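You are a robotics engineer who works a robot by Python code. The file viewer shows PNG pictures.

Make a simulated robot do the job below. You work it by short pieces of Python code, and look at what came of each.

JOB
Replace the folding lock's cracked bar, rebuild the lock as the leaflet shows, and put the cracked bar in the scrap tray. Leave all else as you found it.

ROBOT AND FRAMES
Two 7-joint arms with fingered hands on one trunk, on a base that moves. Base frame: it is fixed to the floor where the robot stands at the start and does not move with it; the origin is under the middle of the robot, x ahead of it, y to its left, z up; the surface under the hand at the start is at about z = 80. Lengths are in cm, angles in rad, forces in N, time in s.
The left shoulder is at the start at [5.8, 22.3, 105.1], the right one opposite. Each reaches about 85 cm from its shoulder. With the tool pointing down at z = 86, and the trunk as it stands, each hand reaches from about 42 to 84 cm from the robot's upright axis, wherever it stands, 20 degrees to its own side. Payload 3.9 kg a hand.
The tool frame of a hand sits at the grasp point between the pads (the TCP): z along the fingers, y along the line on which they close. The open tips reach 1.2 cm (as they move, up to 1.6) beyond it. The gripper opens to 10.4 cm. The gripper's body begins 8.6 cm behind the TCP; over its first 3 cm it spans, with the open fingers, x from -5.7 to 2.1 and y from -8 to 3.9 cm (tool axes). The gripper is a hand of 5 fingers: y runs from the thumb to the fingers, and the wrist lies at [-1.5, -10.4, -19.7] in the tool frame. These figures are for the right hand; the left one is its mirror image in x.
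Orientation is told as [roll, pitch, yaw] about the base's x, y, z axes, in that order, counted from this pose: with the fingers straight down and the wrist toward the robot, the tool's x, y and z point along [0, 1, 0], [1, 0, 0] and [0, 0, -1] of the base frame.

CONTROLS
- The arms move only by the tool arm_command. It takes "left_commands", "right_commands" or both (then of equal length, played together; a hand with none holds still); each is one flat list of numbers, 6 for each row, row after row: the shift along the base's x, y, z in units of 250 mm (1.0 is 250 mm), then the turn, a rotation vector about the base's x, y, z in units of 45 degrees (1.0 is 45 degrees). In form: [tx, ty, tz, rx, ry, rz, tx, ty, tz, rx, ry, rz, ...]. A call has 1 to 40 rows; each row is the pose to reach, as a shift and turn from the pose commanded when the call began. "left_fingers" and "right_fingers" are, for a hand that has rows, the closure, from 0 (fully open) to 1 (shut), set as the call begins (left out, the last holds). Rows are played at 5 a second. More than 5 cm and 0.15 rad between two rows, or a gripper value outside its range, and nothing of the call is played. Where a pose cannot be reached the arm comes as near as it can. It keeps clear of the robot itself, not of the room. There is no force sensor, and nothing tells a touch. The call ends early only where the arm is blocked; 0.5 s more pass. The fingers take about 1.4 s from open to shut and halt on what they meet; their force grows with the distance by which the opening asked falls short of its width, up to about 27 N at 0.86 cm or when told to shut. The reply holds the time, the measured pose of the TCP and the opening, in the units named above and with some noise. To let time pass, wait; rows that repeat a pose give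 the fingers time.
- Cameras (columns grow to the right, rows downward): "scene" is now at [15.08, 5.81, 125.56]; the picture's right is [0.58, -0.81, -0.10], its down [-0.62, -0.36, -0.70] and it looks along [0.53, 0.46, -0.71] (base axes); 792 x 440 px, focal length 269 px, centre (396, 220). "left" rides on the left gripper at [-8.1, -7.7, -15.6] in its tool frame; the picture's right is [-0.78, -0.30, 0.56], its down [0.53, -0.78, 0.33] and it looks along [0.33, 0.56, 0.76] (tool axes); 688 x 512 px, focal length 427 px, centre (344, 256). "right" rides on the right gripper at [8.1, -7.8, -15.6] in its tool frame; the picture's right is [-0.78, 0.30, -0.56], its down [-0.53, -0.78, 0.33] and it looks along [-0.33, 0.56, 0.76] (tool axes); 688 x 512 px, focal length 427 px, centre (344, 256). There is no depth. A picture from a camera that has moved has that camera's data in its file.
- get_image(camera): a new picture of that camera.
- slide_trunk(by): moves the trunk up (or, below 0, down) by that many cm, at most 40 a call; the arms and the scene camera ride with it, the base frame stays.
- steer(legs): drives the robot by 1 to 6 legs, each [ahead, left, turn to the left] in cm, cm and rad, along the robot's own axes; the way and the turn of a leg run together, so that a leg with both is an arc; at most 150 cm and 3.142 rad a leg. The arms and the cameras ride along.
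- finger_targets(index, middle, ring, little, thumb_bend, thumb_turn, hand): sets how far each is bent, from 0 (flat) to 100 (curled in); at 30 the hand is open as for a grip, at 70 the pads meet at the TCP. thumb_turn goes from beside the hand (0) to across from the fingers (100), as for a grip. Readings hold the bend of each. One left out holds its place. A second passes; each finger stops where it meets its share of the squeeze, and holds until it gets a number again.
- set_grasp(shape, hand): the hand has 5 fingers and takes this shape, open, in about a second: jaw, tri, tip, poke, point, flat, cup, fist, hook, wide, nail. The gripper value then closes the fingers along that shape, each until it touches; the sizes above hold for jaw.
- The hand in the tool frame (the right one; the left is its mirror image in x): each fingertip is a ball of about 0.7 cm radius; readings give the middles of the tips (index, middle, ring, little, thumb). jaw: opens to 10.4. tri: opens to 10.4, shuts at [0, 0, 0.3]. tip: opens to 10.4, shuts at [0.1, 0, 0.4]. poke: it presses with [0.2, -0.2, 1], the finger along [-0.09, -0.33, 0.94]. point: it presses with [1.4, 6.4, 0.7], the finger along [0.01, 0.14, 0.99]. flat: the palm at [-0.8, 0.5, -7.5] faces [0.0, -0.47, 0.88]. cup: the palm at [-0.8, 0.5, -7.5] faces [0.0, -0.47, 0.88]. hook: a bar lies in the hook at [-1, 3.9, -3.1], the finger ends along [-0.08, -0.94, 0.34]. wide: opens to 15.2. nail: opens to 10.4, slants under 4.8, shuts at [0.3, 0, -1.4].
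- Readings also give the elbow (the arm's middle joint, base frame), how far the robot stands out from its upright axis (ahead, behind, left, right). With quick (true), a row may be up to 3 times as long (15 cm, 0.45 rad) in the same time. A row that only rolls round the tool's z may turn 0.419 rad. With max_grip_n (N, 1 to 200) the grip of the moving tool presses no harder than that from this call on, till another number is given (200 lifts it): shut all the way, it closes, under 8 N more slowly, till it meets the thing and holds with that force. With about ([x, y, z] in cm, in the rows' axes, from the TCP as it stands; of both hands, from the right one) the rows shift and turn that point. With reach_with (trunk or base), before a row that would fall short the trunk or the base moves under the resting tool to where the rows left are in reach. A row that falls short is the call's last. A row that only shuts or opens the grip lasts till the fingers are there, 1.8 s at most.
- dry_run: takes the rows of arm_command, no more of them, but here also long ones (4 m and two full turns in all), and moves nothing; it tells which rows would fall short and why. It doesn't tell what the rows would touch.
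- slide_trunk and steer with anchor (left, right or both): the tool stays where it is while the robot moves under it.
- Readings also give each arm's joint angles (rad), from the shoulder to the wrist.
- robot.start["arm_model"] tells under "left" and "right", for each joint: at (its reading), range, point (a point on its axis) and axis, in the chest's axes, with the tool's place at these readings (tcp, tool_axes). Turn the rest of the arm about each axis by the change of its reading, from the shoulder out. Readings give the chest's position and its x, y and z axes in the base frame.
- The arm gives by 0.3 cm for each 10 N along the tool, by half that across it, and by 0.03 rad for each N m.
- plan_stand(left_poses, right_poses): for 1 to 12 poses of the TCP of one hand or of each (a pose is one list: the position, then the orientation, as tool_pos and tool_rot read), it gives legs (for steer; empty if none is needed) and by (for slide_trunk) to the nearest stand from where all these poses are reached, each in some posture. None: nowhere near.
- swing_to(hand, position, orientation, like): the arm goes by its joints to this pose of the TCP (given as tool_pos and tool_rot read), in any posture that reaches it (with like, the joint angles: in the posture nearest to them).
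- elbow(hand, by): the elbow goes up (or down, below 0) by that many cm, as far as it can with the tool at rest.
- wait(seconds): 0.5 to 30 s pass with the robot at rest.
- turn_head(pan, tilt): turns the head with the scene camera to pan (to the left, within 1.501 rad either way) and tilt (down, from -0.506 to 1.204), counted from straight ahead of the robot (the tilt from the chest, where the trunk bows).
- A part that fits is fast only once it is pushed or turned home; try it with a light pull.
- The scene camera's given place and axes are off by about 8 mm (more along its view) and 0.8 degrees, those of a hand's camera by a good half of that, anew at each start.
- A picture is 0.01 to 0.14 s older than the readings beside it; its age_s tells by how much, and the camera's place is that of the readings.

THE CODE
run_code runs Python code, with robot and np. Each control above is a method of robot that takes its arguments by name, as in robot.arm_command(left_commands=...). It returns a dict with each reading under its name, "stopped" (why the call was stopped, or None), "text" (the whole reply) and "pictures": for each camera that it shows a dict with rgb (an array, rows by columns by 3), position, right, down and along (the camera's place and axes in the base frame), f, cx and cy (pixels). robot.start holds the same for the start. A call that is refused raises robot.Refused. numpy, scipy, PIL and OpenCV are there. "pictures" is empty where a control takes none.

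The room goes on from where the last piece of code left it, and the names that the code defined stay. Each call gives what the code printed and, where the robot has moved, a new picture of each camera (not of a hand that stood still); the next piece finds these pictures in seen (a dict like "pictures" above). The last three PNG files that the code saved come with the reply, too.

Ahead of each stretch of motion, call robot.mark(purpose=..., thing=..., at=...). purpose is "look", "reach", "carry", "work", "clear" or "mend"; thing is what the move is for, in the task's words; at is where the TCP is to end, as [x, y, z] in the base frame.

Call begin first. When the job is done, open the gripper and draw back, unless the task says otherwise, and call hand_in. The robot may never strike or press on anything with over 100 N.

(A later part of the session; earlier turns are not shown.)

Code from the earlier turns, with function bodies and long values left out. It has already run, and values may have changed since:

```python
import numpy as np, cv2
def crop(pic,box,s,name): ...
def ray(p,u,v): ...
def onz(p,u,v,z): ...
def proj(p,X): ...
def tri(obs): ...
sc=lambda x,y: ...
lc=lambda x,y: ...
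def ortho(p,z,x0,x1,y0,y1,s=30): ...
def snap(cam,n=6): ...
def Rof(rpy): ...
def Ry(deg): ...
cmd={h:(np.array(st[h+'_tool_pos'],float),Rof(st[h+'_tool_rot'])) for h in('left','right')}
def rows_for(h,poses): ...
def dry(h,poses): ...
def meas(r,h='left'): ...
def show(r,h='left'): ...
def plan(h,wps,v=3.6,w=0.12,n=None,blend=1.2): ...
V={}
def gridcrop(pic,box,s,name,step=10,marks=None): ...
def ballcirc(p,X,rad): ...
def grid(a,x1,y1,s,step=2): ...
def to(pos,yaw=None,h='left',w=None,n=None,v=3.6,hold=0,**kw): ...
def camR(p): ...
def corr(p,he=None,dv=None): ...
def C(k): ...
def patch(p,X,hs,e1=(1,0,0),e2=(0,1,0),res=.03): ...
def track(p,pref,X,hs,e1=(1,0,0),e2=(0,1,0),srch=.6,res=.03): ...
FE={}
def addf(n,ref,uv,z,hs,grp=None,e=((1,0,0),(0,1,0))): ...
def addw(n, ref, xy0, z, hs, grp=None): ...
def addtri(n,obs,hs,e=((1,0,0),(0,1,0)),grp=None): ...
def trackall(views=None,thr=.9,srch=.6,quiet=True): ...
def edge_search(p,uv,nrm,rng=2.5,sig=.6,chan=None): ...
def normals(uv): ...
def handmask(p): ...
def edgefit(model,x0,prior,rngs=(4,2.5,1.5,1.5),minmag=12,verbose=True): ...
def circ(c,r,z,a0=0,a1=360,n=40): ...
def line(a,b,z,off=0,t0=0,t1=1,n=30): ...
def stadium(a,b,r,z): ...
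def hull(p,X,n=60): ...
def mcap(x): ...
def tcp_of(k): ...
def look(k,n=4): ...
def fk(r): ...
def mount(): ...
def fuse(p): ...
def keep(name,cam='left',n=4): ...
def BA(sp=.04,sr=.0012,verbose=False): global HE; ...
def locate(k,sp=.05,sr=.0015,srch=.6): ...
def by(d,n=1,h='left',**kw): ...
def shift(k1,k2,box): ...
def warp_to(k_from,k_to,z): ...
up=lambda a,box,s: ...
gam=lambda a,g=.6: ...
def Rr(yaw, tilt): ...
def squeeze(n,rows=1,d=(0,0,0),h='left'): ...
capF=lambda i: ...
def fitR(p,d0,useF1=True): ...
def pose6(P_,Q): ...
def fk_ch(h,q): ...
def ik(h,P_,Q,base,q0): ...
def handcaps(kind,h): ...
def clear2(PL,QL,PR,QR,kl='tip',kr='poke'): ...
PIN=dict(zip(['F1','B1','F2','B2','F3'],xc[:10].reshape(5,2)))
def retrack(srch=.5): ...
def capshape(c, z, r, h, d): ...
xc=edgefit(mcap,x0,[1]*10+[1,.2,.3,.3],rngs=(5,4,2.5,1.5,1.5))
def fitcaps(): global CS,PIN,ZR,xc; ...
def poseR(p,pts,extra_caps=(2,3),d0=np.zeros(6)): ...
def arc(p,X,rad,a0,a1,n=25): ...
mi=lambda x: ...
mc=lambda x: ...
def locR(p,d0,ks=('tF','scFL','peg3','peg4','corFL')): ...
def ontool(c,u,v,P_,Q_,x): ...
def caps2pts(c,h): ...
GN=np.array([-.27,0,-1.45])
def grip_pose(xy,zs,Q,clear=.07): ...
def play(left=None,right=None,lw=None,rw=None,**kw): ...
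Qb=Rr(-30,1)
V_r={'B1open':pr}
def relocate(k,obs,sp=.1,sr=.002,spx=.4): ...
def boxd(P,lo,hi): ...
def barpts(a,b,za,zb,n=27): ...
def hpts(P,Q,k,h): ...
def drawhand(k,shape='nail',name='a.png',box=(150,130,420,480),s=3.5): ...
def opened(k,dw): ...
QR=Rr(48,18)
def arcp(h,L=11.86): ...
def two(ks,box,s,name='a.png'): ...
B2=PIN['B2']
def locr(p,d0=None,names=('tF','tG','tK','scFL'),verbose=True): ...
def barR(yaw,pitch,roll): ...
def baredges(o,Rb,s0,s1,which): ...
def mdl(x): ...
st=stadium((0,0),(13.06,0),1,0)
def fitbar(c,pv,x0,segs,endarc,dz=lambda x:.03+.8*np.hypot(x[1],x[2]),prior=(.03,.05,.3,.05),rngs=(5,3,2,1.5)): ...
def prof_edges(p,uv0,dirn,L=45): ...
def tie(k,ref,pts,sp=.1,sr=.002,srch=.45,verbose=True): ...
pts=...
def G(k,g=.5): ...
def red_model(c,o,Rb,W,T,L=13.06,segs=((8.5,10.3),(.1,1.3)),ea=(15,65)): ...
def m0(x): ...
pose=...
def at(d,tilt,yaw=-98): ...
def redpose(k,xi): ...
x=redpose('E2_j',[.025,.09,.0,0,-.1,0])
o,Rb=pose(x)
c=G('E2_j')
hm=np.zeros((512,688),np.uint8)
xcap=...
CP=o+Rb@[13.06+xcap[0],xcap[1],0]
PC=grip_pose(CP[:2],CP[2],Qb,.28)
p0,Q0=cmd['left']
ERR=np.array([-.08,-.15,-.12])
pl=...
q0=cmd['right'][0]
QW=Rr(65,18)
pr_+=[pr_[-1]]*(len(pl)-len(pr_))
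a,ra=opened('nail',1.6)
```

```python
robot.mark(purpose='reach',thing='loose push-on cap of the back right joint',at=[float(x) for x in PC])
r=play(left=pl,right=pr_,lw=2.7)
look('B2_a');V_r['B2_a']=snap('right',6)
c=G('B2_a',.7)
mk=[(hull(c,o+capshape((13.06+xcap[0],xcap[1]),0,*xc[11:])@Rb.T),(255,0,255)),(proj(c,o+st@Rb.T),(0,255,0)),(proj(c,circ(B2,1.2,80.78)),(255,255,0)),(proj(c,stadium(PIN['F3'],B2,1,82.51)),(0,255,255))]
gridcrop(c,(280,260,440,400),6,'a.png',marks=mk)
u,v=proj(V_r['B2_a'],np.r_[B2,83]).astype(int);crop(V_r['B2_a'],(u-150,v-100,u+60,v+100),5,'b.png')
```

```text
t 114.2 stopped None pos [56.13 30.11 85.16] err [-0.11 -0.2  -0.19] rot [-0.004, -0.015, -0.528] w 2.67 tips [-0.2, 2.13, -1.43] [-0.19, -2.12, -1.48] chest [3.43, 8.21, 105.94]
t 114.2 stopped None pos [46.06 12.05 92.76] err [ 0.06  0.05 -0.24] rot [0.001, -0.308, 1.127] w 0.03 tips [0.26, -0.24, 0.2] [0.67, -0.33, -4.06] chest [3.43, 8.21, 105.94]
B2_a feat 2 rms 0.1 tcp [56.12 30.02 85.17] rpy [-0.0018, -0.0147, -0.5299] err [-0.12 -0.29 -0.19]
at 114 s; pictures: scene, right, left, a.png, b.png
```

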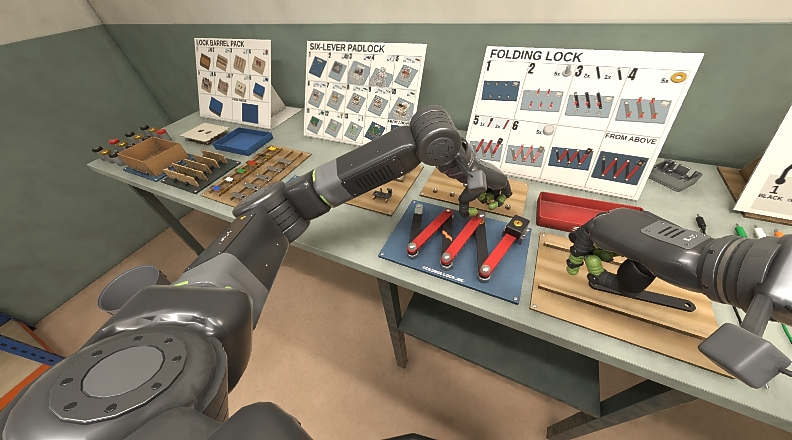

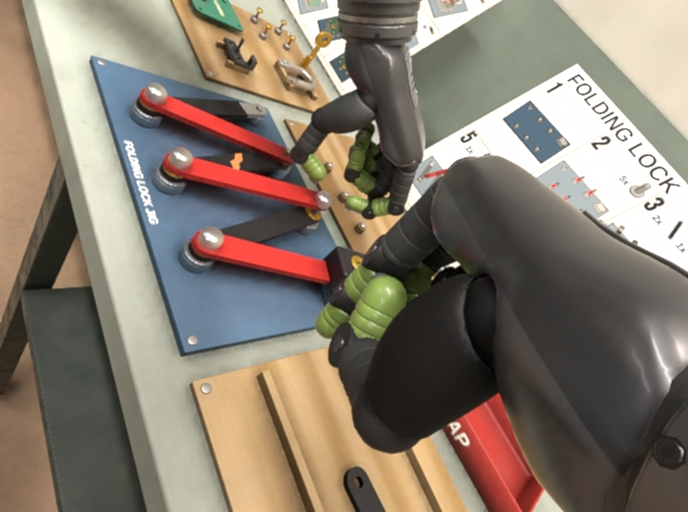

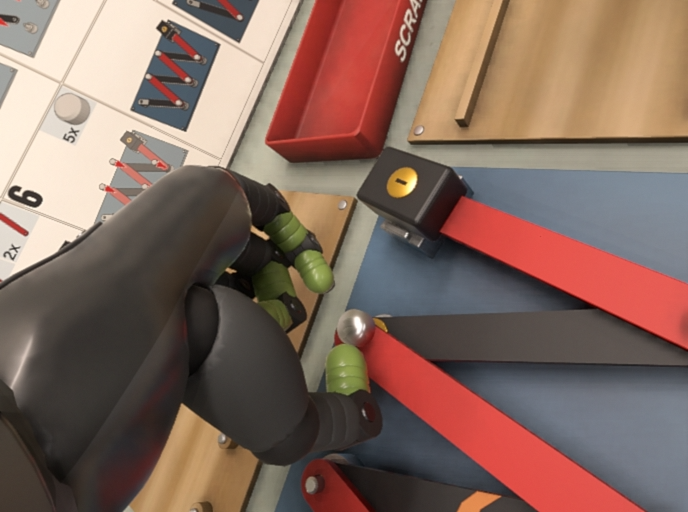

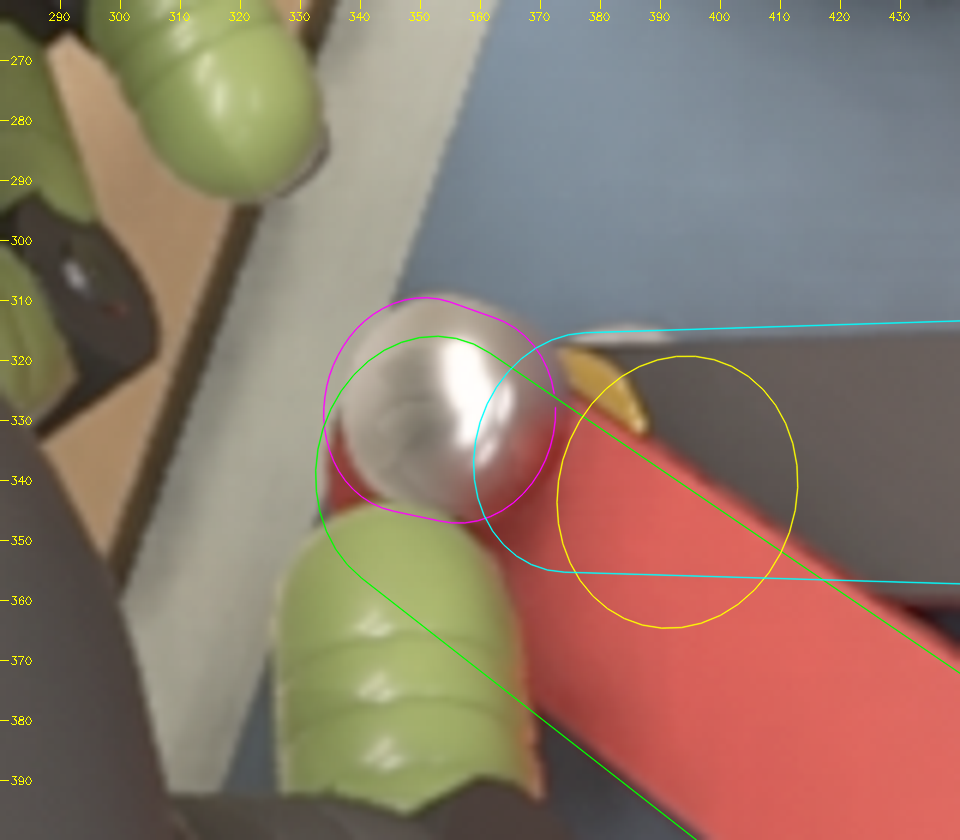

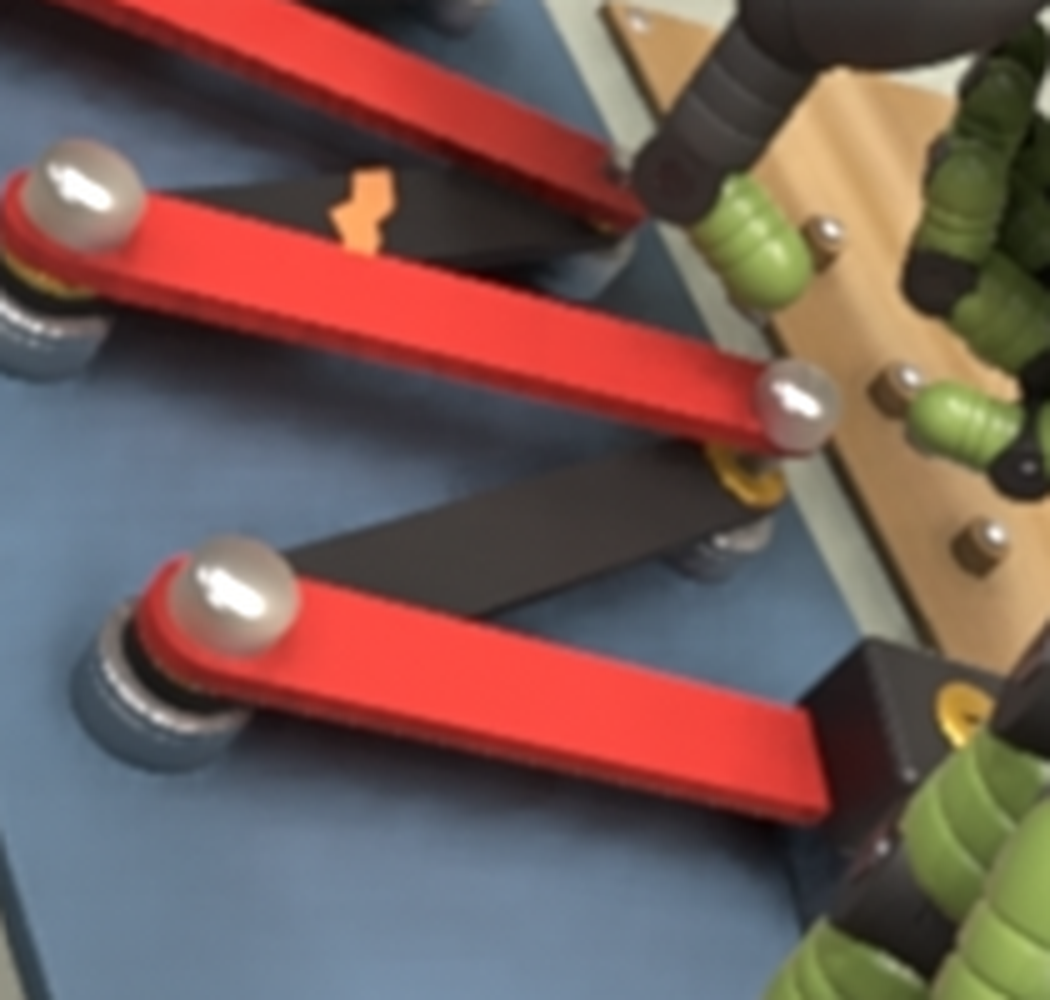

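```python
cj=G('E2_j');cj['_hm']=hm;ca=G('B2_a',.7);h2=np.zeros((512,688),np.uint8);h2[341:400,320:368]=1;ca['_hm']=h2
y=edgefit(lambda y:[(c_,hull(c_,y+capshape((0,0),0,*xc[11:])@Rb.T)) for c_ in(cj,ca)],CP,[.5,.5,.5],rngs=(4,3,2,1.5),minmag=6)
CP2=y
P_,Q_=tcp_of('B2_a');ERR=P_-cmd['left'][0]
PC=grip_pose(CP2[:2],CP2[2],Qb,.22);print(PC,ERR)
r=to(PC-ERR,n=3)
look('B2_b');crop(V['B2_b'],(280,250,420,390),6,'a.png')
```

```text
fit [56.029, 29.868, 84.268] sd [0.007, 0.005, 0.01] n 65 mad px 0.2
[56.19 30.09 83.74] [-0.12 -0.29 -0.19]
t 115.9 stopped None pos [56.3  30.3  83.75] err [-0.01 -0.08 -0.18] rot [-0.004, -0.015, -0.529] w 2.67 tips [-0.2, 2.13, -1.43] [-0.19, -2.12, -1.48] chest [3.43, 8.21, 105.94]
B2_b feat 3 rms 0.08 tcp [56.18 30.09 83.74] rpy [-0.0024, -0.0147, -0.5304] err [-0.13 -0.29 -0.19]
at 116 s; pictures: scene, left, a.png
```

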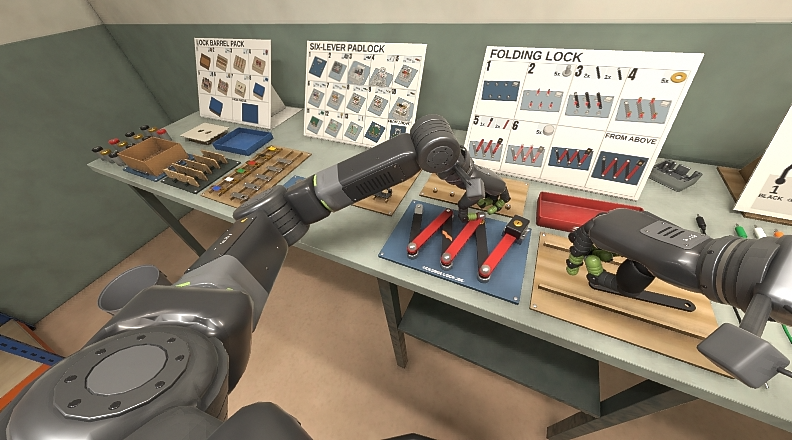

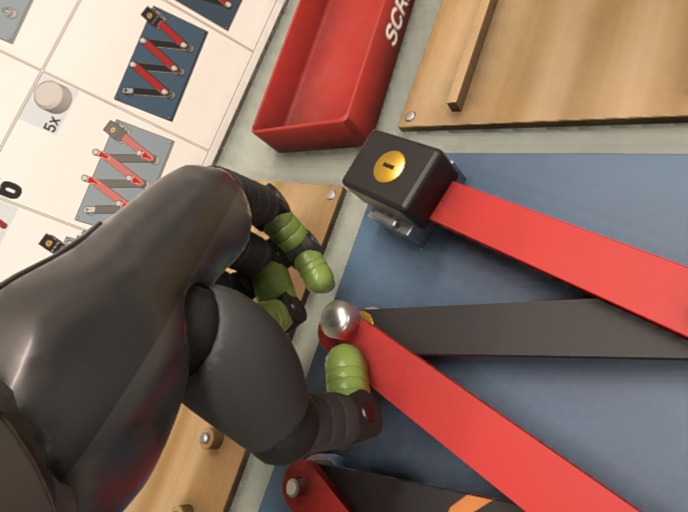

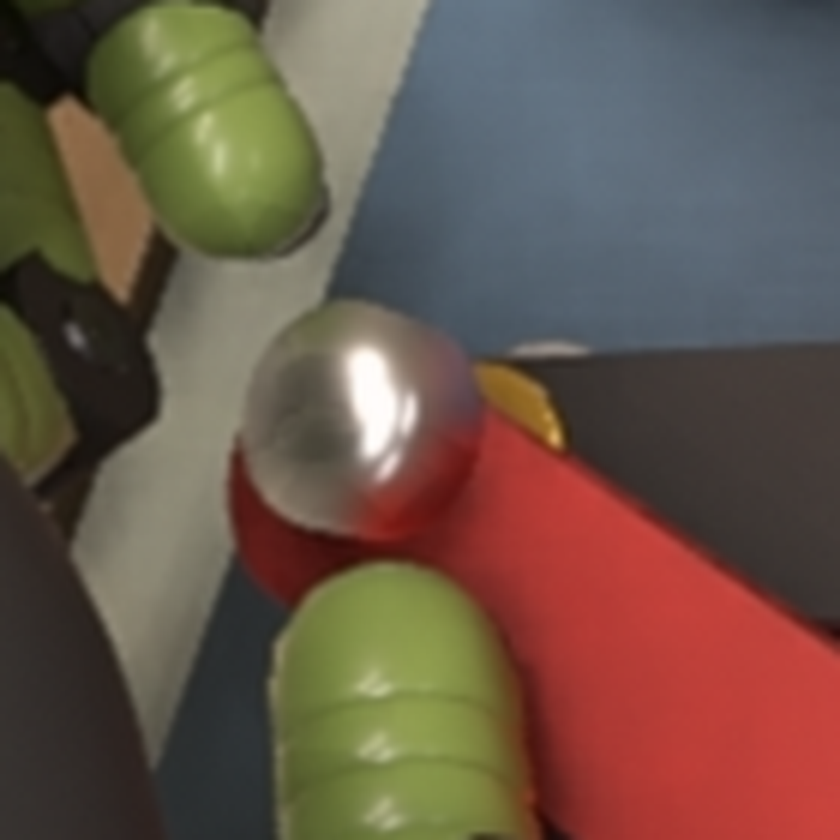

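```python
r=play(left=[cmd['left']]*6,lw=0,max_grip_n=7)
keep('B2_c')
if .7<r['left_grip_width']<1.3:
    CAPB2=np.array([69.2,36.0]);Pp2=np.r_[CAPB2,0]-Qb@GN;Pp2[2]=80.0
    robot.mark(purpose='carry',thing='push-on cap of the back right joint',at=[float(x) for x in Pp2])
    r=by([0,0,.8],n=2);look('B2_d');two(['B2_c','B2_d'],(280,250,420,390),5)
```

```text
t 118.3 stopped None pos [56.2  30.25 83.77] err [-0.11 -0.13 -0.16] rot [-0.004, -0.015, -0.529] w 0.86 tips [-0.27, 0.95, -1.39] [-0.3, -1.39, -1.53] chest [3.41, 8.21, 105.94]
t 119.2 stopped None pos [56.28 30.15 84.52] err [-0.03 -0.23 -0.21] rot [-0.004, -0.015, -0.529] w 0.83 tips [-0.34, 1.0, -1.24] [-0.24, -1.37, -1.48] chest [3.43, 8.21, 105.94]
B2_d feat 3 rms 0.11 tcp [56.06 30.04 84.55] rpy [-0.0026, -0.015, -0.5305] err [-0.24 -0.33 -0.17]
at 119 s; pictures: scene, left, a.png
```

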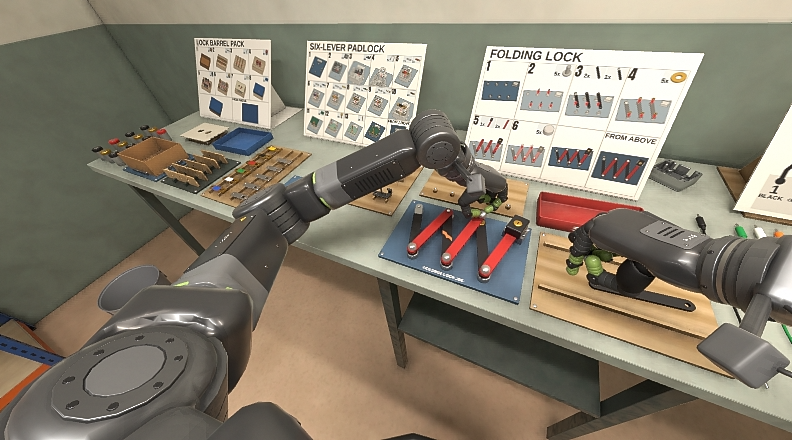

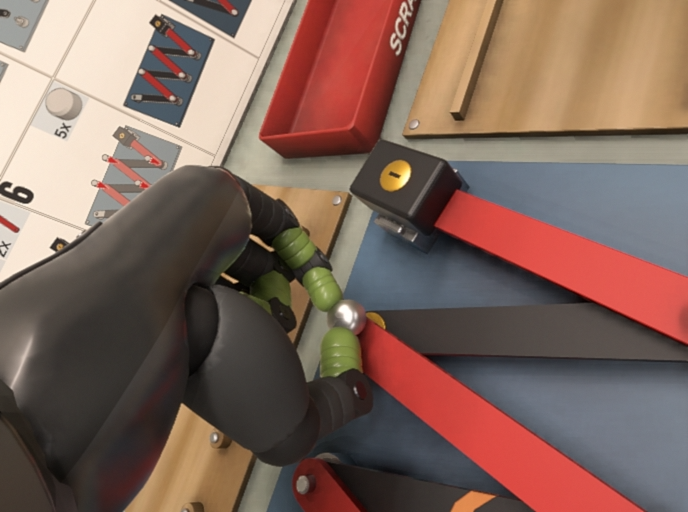

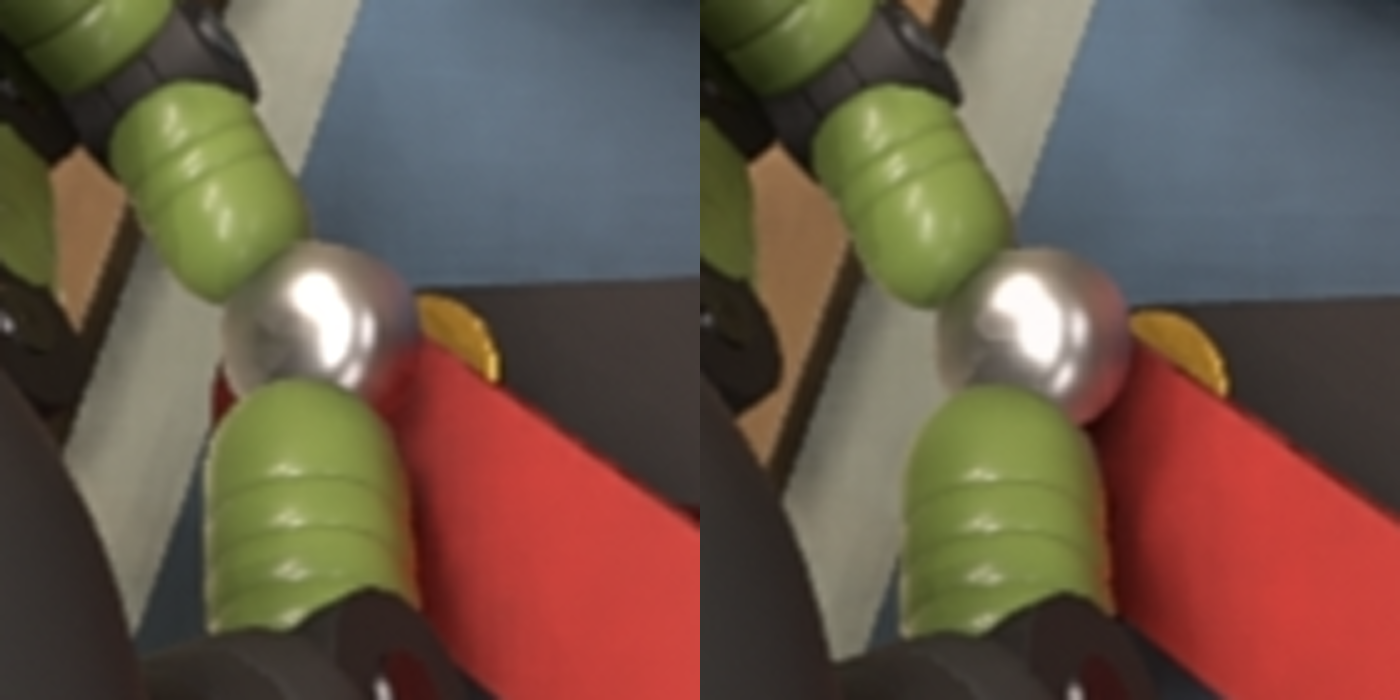

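```python
keep('B2_e',n=2)
def capin(k,x0_=(-.3,-.15,-.45),show_=None):
    c=corr(V[k]);c=dict(c);c['rgb']=gam(c['rgb'],.7);c.pop('_g0.6',None);P0,Q0=V[k]['tool']
    g=V[k]['rgb'].astype(float);m=((g[...,1]>g[...,0]*1.04)&(g[...,1]>g[...,2]*1.5)).astype(np.uint8);c['_hm']=cv2.dilate(cv2.morphologyEx(m,cv2.MORPH_OPEN,np.ones((5,5))),np.ones((5,5)))
    f=lambda y:[(c,hull(c,P0+Q0@y+capshape((0,0),0,*xc[11:])))]
    y=edgefit(f,x0_,[.4,.4,.05],rngs=(5,3,2,1.5),minmag=6)
    if show_:gridcrop(c,(300,280,390,370),8,show_,marks=[(f(y)[0][1],(255,0,255))])
    return y
for k in('B1_d','park1_a','B2_b','B2_c','B2_d'): print(k,end=' ');capin(k,(-.3,-.15,-.5) if k[:4] not in('B2_c','B2_d') else(-.55,-.15,-.5))
capin('B2_e',(-.55,-.15,-.5),'a.png')
```

```text
B1_d fit [-0.264, -0.051, -0.533] sd [0.029, 0.033, 0.06] n 28 mad px 0.15
park1_a fit [-0.271, -0.058, -0.559] sd [0.027, 0.028, 0.05] n 32 mad px 0.11
B2_b fit [-0.381, -0.154, -0.718] sd [0.022, 0.024, 0.042] n 58 mad px 0.17
B2_c fit [-0.516, -0.07, -0.551] sd [0.036, 0.044, 0.071] n 28 mad px 0.25
B2_d fit [-0.389, 0.134, -0.084] sd [0.03, 0.034, 0.063] n 33 mad px 0.15
fit [-0.392, 0.132, -0.091] sd [0.03, 0.033, 0.062] n 33 mad px 0.13
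at 119 s; pictures: a.png
```

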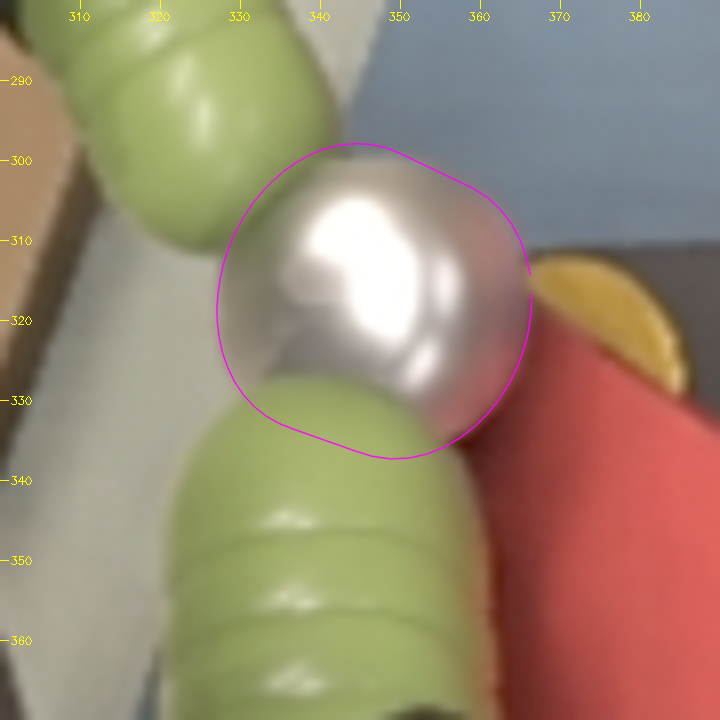

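```python
p0=cmd['left'][0];E0=np.array([-.08,-.26,-.12])
ps=plan('left',[(p0+[1.5,.7,.3],Qb),(Pp2-E0+[-2.5,-1,3.2],Qb),(Pp2-E0+[0,0,2.2],Qb),(Pp2-E0+[0,0,.8],Qb)],blend=.6,v=3.2)
r=play(left=ps,max_grip_n=4)
keep('park2_a');tie('park2_a','park1_a',[(FE[k]['X'],.45) for k in('peg2','peg3','peg4','peg5','scP')],verbose=False)
capin('park2_a',(-.55,-.1,-.4),'a.png')
```

```text
t 121.3 stopped None pos [69.3  36.3  80.72] err [-0.14 -0.18 -0.2 ] rot [0.001, -0.013, -0.525] w 0.81 tips [-0.36, 1.03, -1.3] [-0.24, -1.37, -1.48] chest [3.55, 8.17, 105.89]
park2_a [-0.1 -0.   0.2 -0.1  0.1  0.2 -0.2 -0.2] tcp [69.35 36.1  80.59] err [-0.09 -0.38 -0.33] rpy [0.0, -0.0141, -0.5225]
fit [-0.523, 0.016, -0.34] sd [0.043, 0.043, 0.078] n 30 mad px 0.22
at 121 s; pictures: scene, left, a.png
```

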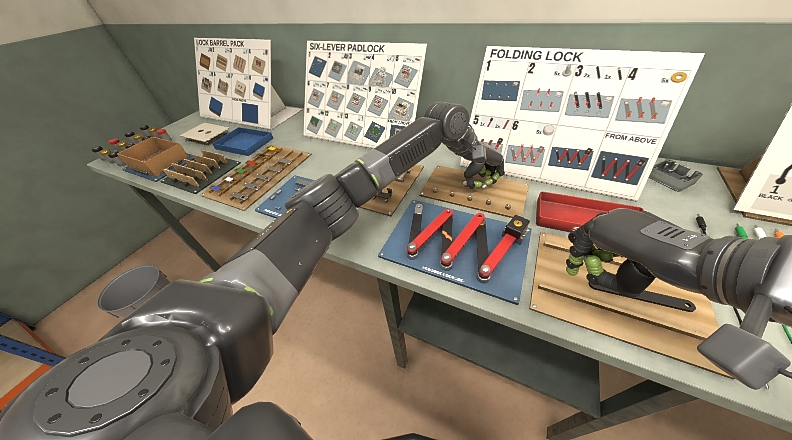

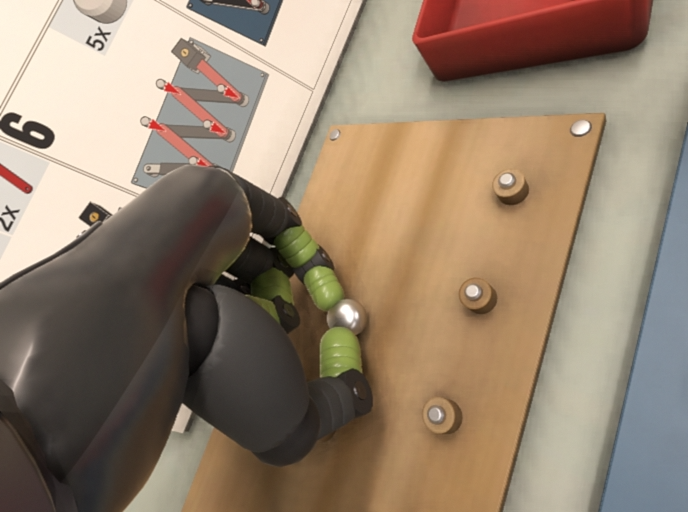

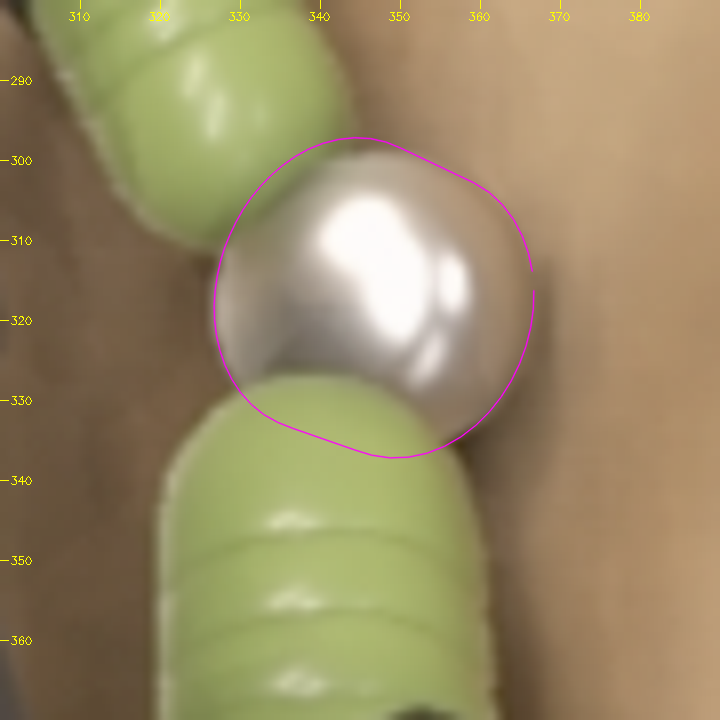

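```python
r=by([0,0,-.55],n=2)
robot.mark(purpose='clear',thing='push-on cap of the back right joint',at=[float(x) for x in cmd['left'][0]+[0,0,3]])
r=play(left=[cmd['left']]*2,lw=2.7)
keep('park2_b');tie('park2_b','park2_a',[(FE[k]['X'],.45) for k in('peg3','peg4','peg5','scP')],verbose=False)
capin('park2_b',(-.55,-.1,-.5),'a.png')
```

```text
t 122.1 stopped None pos [69.41 36.34 80.38] err [-0.03 -0.14  0.01] rot [0.003, -0.015, -0.52] w 0.85 tips [-0.36, 1.03, -1.3] [-0.24, -1.37, -1.48] chest [3.51, 8.14, 105.9]
t 123.9 stopped None pos [69.48 36.42 80.28] err [ 0.04 -0.06 -0.09] rot [0.003, -0.014, -0.52] w 2.65 tips [-0.3, 2.05, -1.31] [-0.18, -2.11, -1.5] chest [3.54, 8.16, 105.89]
park2_b [ 0.   0.1  0.1 -0.2  0.1 -0.  -0.2  0. ] tcp [69.39 36.14 80.09] err [-0.05 -0.34 -0.28] rpy [0.0025, -0.0144, -0.5184]
fit [-0.637, -0.006, -0.306] sd [0.023, 0.023, 0.044] n 59 mad px 0.19
at 124 s; pictures: scene, left, a.png
```

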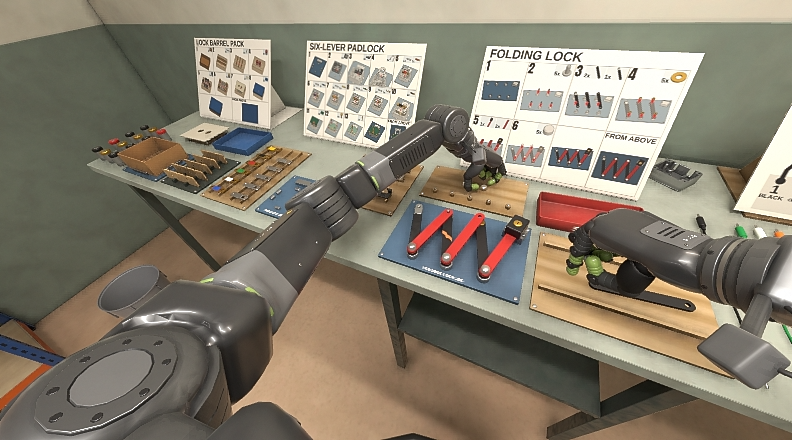

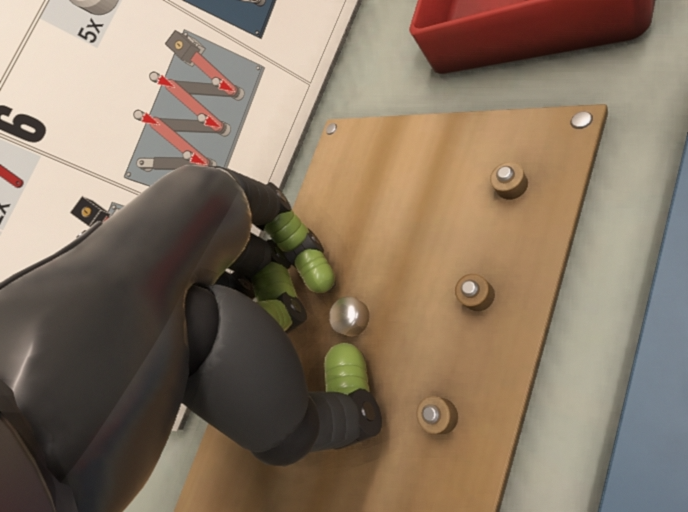

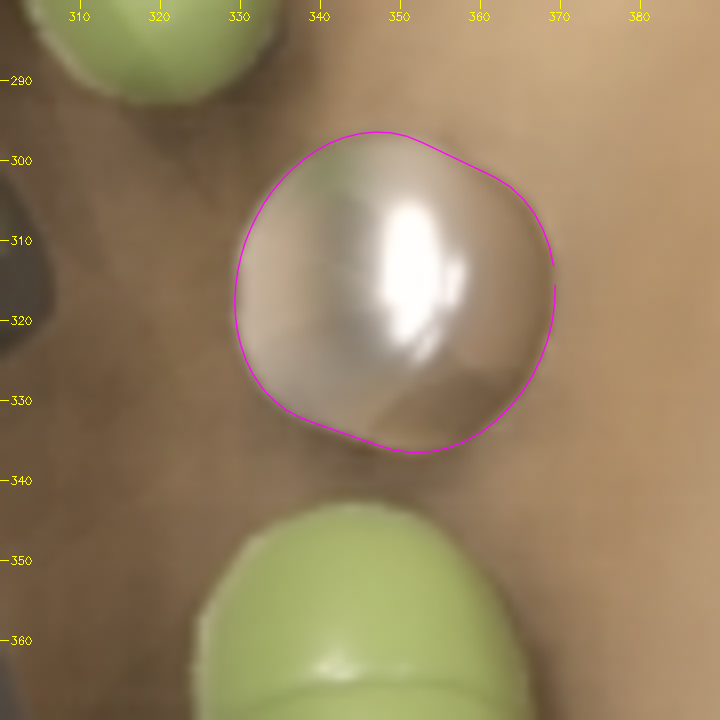

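```python
PF=grip_pose(PIN['F2'],ZR+.1,Qb,.2);p0=cmd['left'][0];E0=np.array([-.08,-.2,-.2])
robot.mark(purpose='reach',thing='push-on cap of the front middle joint',at=[float(x) for x in PF])
ps=plan('left',[(p0+[0,0,3],Qb),(p0+[-5,-1.2,6],Qb),(PF-E0+[4,1,3.6],Qb),(PF-E0+[0,0,2.8],Qb),(PF-E0+[0,0,1.3],Qb)],blend=.7,v=4)
print([np.round(p,1).tolist() for p,_ in ps])
r=play(left=ps)
look('F2_a');V_r['F2_a']=snap('right',6)
c=G('F2_a',.7)
mk=[(hull(c,capshape(PIN['F2'],ZR,*xc[11:])),(255,0,255)),(proj(c,stadium(PIN['F2'],B2+[0,.4],1,ZR)),(0,255,0)),(proj(c,circ(PIN['F2'],1.2,80.78)),(255,255,0))]
gridcrop(c,(280,260,440,400),6,'a.png',marks=mk)
u,v=proj(V_r['F2_a'],np.r_[B2,83]).astype(int);crop(V_r['F2_a'],(u-170,v-100,u+40,v+100),5,'b.png')
```

```text
[[69.4, 36.5, 81.1], [69.2, 36.4, 83.2], [66.3, 35.7, 85.2], [63.0, 35.0, 86.4], [59.3, 34.2, 86.4], [55.7, 33.4, 86.4], [52.0, 32.6, 86.5], [48.4, 31.8, 86.5], [44.8, 30.9, 86.0], [43.4, 30.6, 84.9], [43.4, 30.6, 84.2]]
t 126.6 stopped None pos [43.37 30.38 84.09] err [-0.03 -0.2  -0.1 ] rot [0.001, -0.015, -0.52] w 2.65 tips [-0.3, 2.05, -1.31] [-0.18, -2.11, -1.5] chest [3.52, 8.23, 105.64]
F2_a feat 4 rms 0.05 tcp [43.25 30.29 84.11] rpy [0.0012, -0.0159, -0.5222] err [-0.15 -0.28 -0.08]
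at 127 s; pictures: scene, left, a.png, b.png
```

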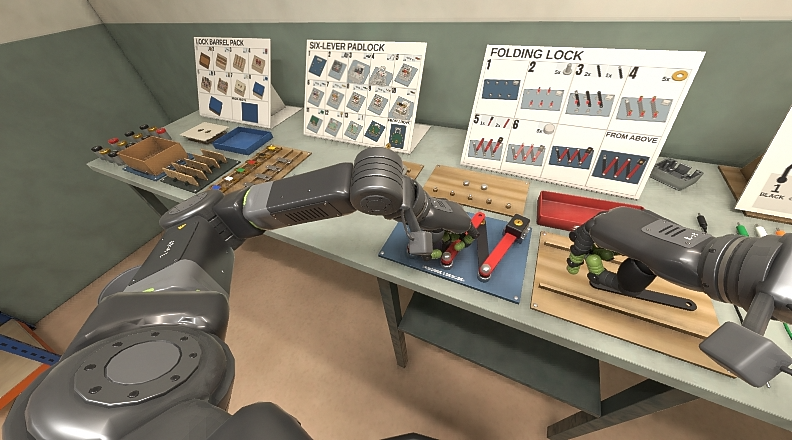

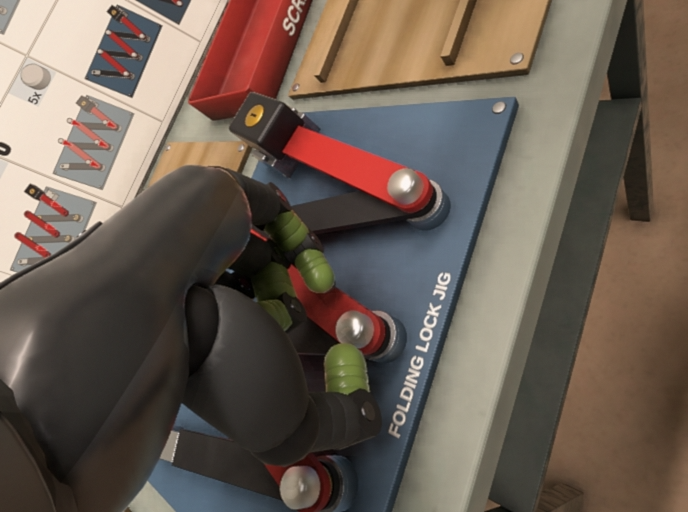

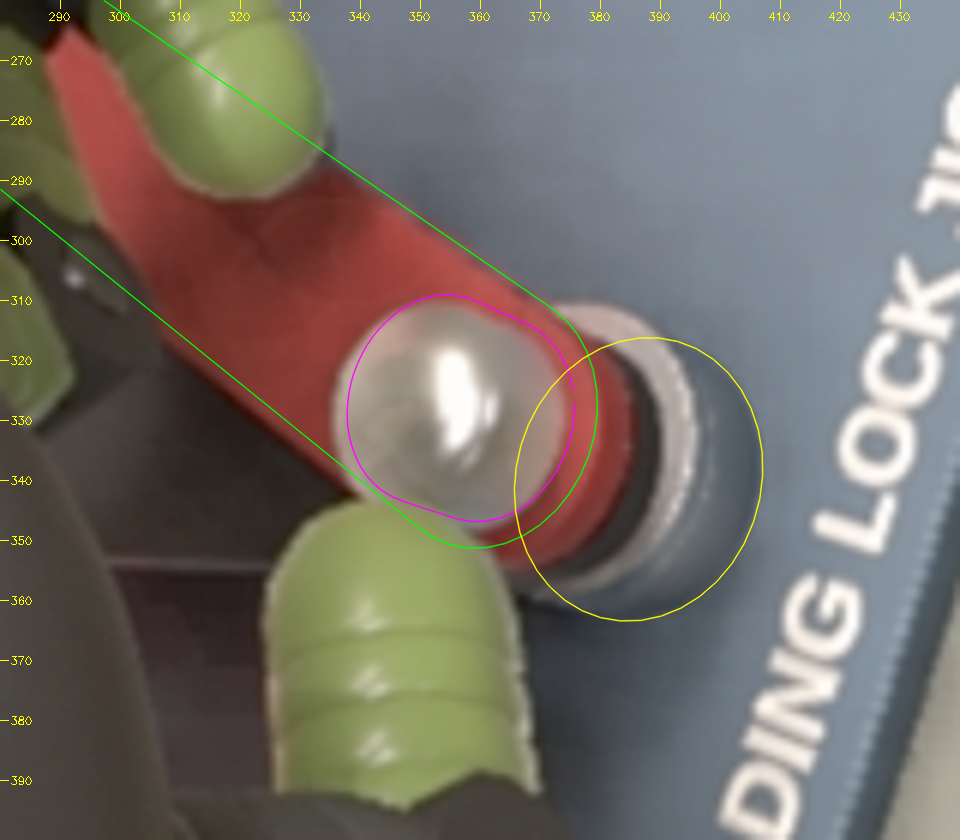

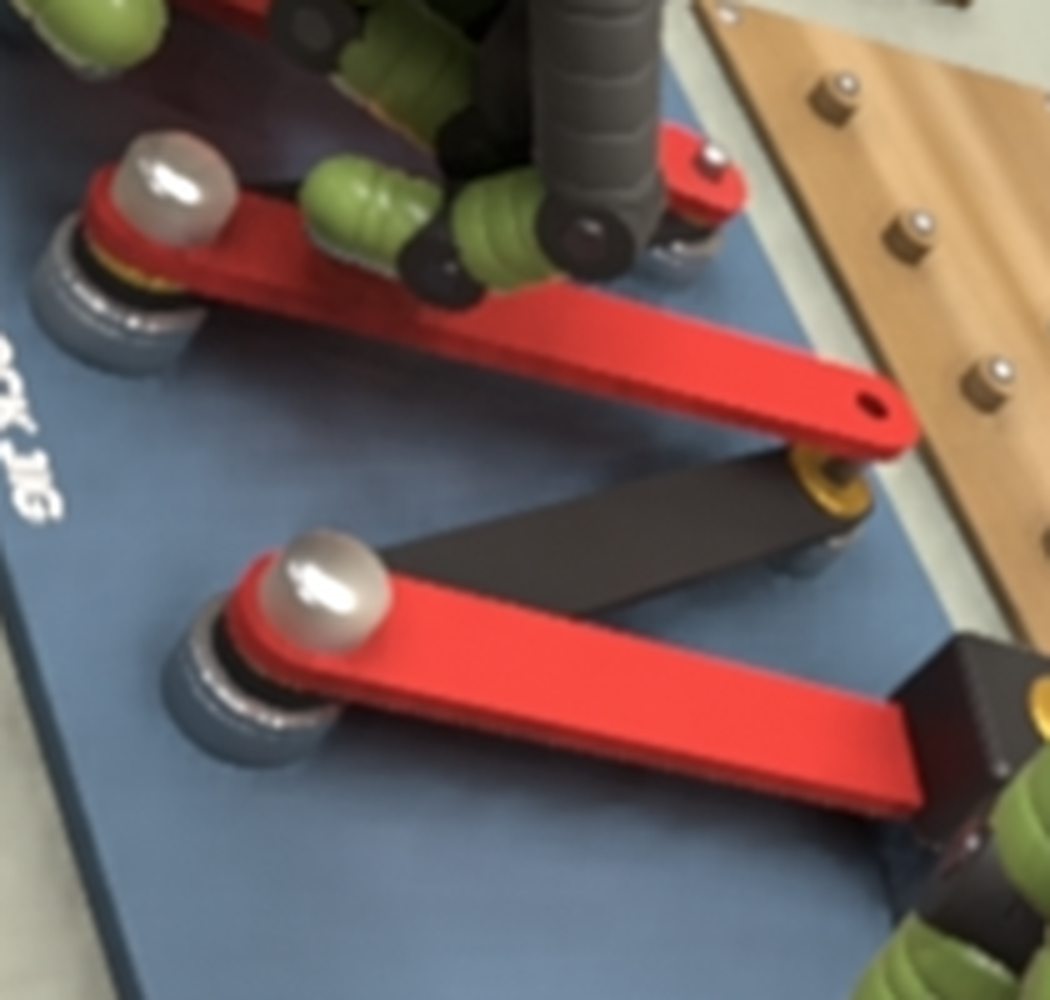

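```python
def greenmask(k,d=5):
    g=V[k]['rgb'].astype(float);m=((g[...,1]>g[...,0]*1.04)&(g[...,1]>g[...,2]*1.5)).astype(np.uint8);return cv2.dilate(cv2.morphologyEx(m,cv2.MORPH_OPEN,np.ones((5,5))),np.ones((d,d)))
def capfit(k,X0,sz=.03,sxy=.4):
    c=G(k,.7);c['_hm']=greenmask(k);return edgefit(lambda y:[(c,hull(c,y+capshape((0,0),0,*xc[11:])))],X0,[sxy,sxy,sz],rngs=(5,3,2,1.5),minmag=6)
y=capfit('F2_a',np.r_[PIN['F2'],ZR+.17])
GC=np.array([-.22,-.08,-.55])   # cap base centre in the tool frame for a good pinch
ERR=tcp_of('F2_a')[0]-cmd['left'][0]
PF=y-Qb@GC;print(PF)
r=to(PF-ERR,n=3)
look('F2_b');y=capfit('F2_b',y);P_,Q_=tcp_of('F2_b');print('in tool',Q_.T@(y-P_))
crop(V['F2_b'],(280,250,420,390),6,'a.png')
```

```text
fit [43.019, 30.215, 83.421] sd [0.031, 0.007, 0.043] n 51 mad px 0.08
[43.21 30.36 82.87]
t 127.5 stopped None pos [43.28 30.42 82.84] err [-0.07 -0.22 -0.11] rot [0.001, -0.014, -0.52] w 2.65 tips [-0.3, 2.05, -1.31] [-0.18, -2.11, -1.5] chest [3.51, 8.23, 105.64]
F2_b feat 5 rms 0.04 tcp [43.21 30.36 82.94] rpy [0.0013, -0.0144, -0.5228] err [-0.15 -0.29 -0.01]
fit [42.976, 30.213, 83.467] sd [0.029, 0.008, 0.038] n 58 mad px 0.15
in tool [-0.24 -0.12 -0.53]
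at 127 s; pictures: scene, left, a.png
```

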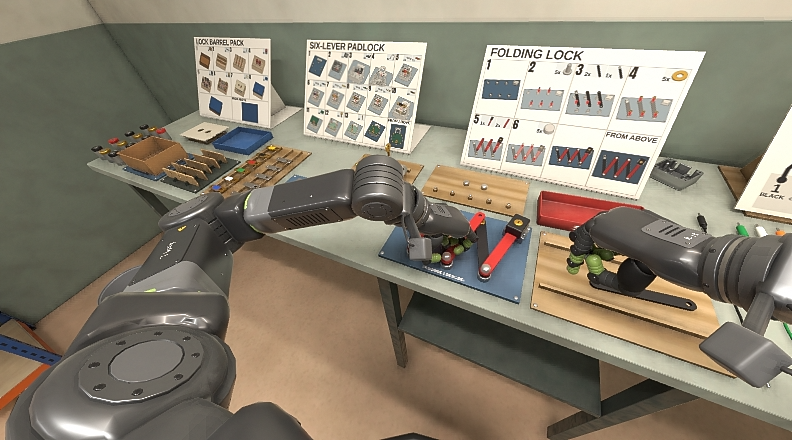

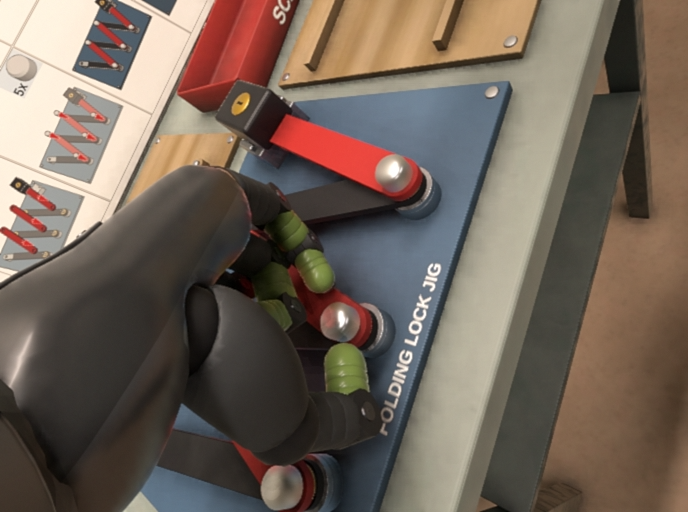

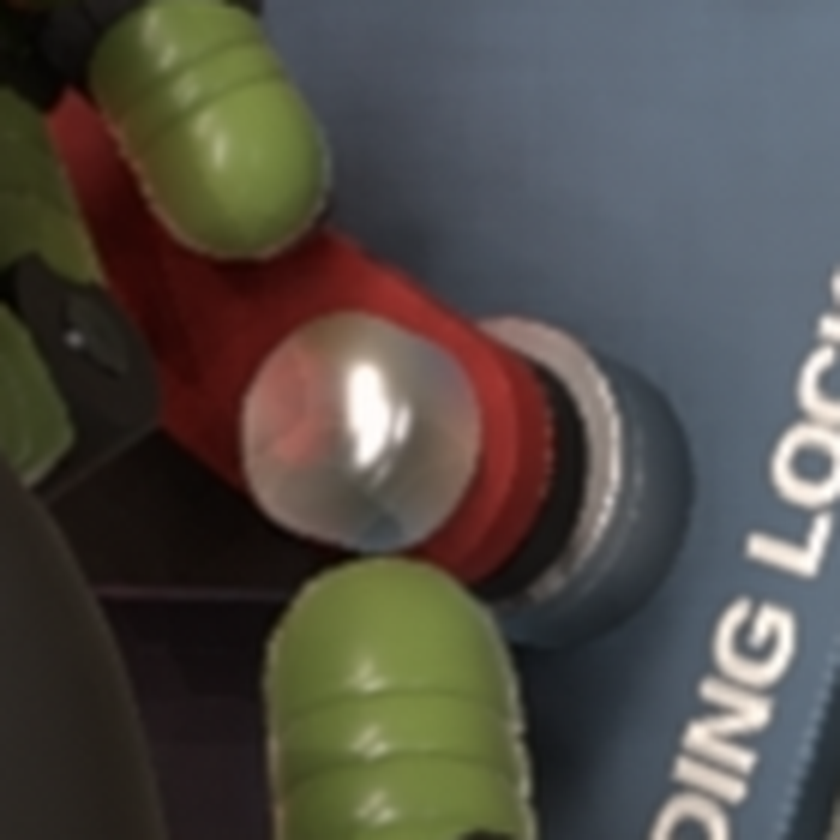

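```python
p=cmd['left'][0]+[0,0,-.12]
r=play(left=[(p,Qb)]*6,lw=0,max_grip_n=6)
keep('F2_c')
if .7<r['left_grip_width']<1.3:
    CAPF2=np.array([70.3,32.0]);Pp3=np.r_[CAPF2,0]-Qb@GN;Pp3[2]=80.0
    robot.mark(purpose='carry',thing='push-on cap of the front middle joint',at=[float(x) for x in Pp3])
    r=by([0,0,.6],n=2);look('F2_d');two(['F2_c','F2_d'],(280,250,420,390),5)
    V_r['F2_d']=snap('right',4)
    u,v=proj(V_r['F2_a'],np.r_[B2,83]).astype(int);crop(V_r['F2_d'],(u-170,v-100,u+40,v+60),5,'b.png')
```

```text
t 129.1 stopped None pos [43.37 30.48 82.73] err [ 0.02 -0.16 -0.1 ] rot [0.001, -0.014, -0.52] w 0.99 tips [-0.32, 1.17, -1.29] [-0.29, -1.38, -1.58] chest [3.51, 8.23, 105.64]
t 130.1 stopped None pos [43.28 30.58 83.35] err [-0.07 -0.06 -0.08] rot [0.003, -0.014, -0.52] w 0.88 tips [-0.24, 1.05, -1.29] [-0.29, -1.38, -1.58] chest [3.5, 8.24, 105.64]
F2_d feat 5 rms 0.05 tcp [43.17 30.55 83.39] rpy [0.0023, -0.0138, -0.5221] err [-0.18 -0.09 -0.04]
at 130 s; pictures: scene, left, a.png, b.png
```

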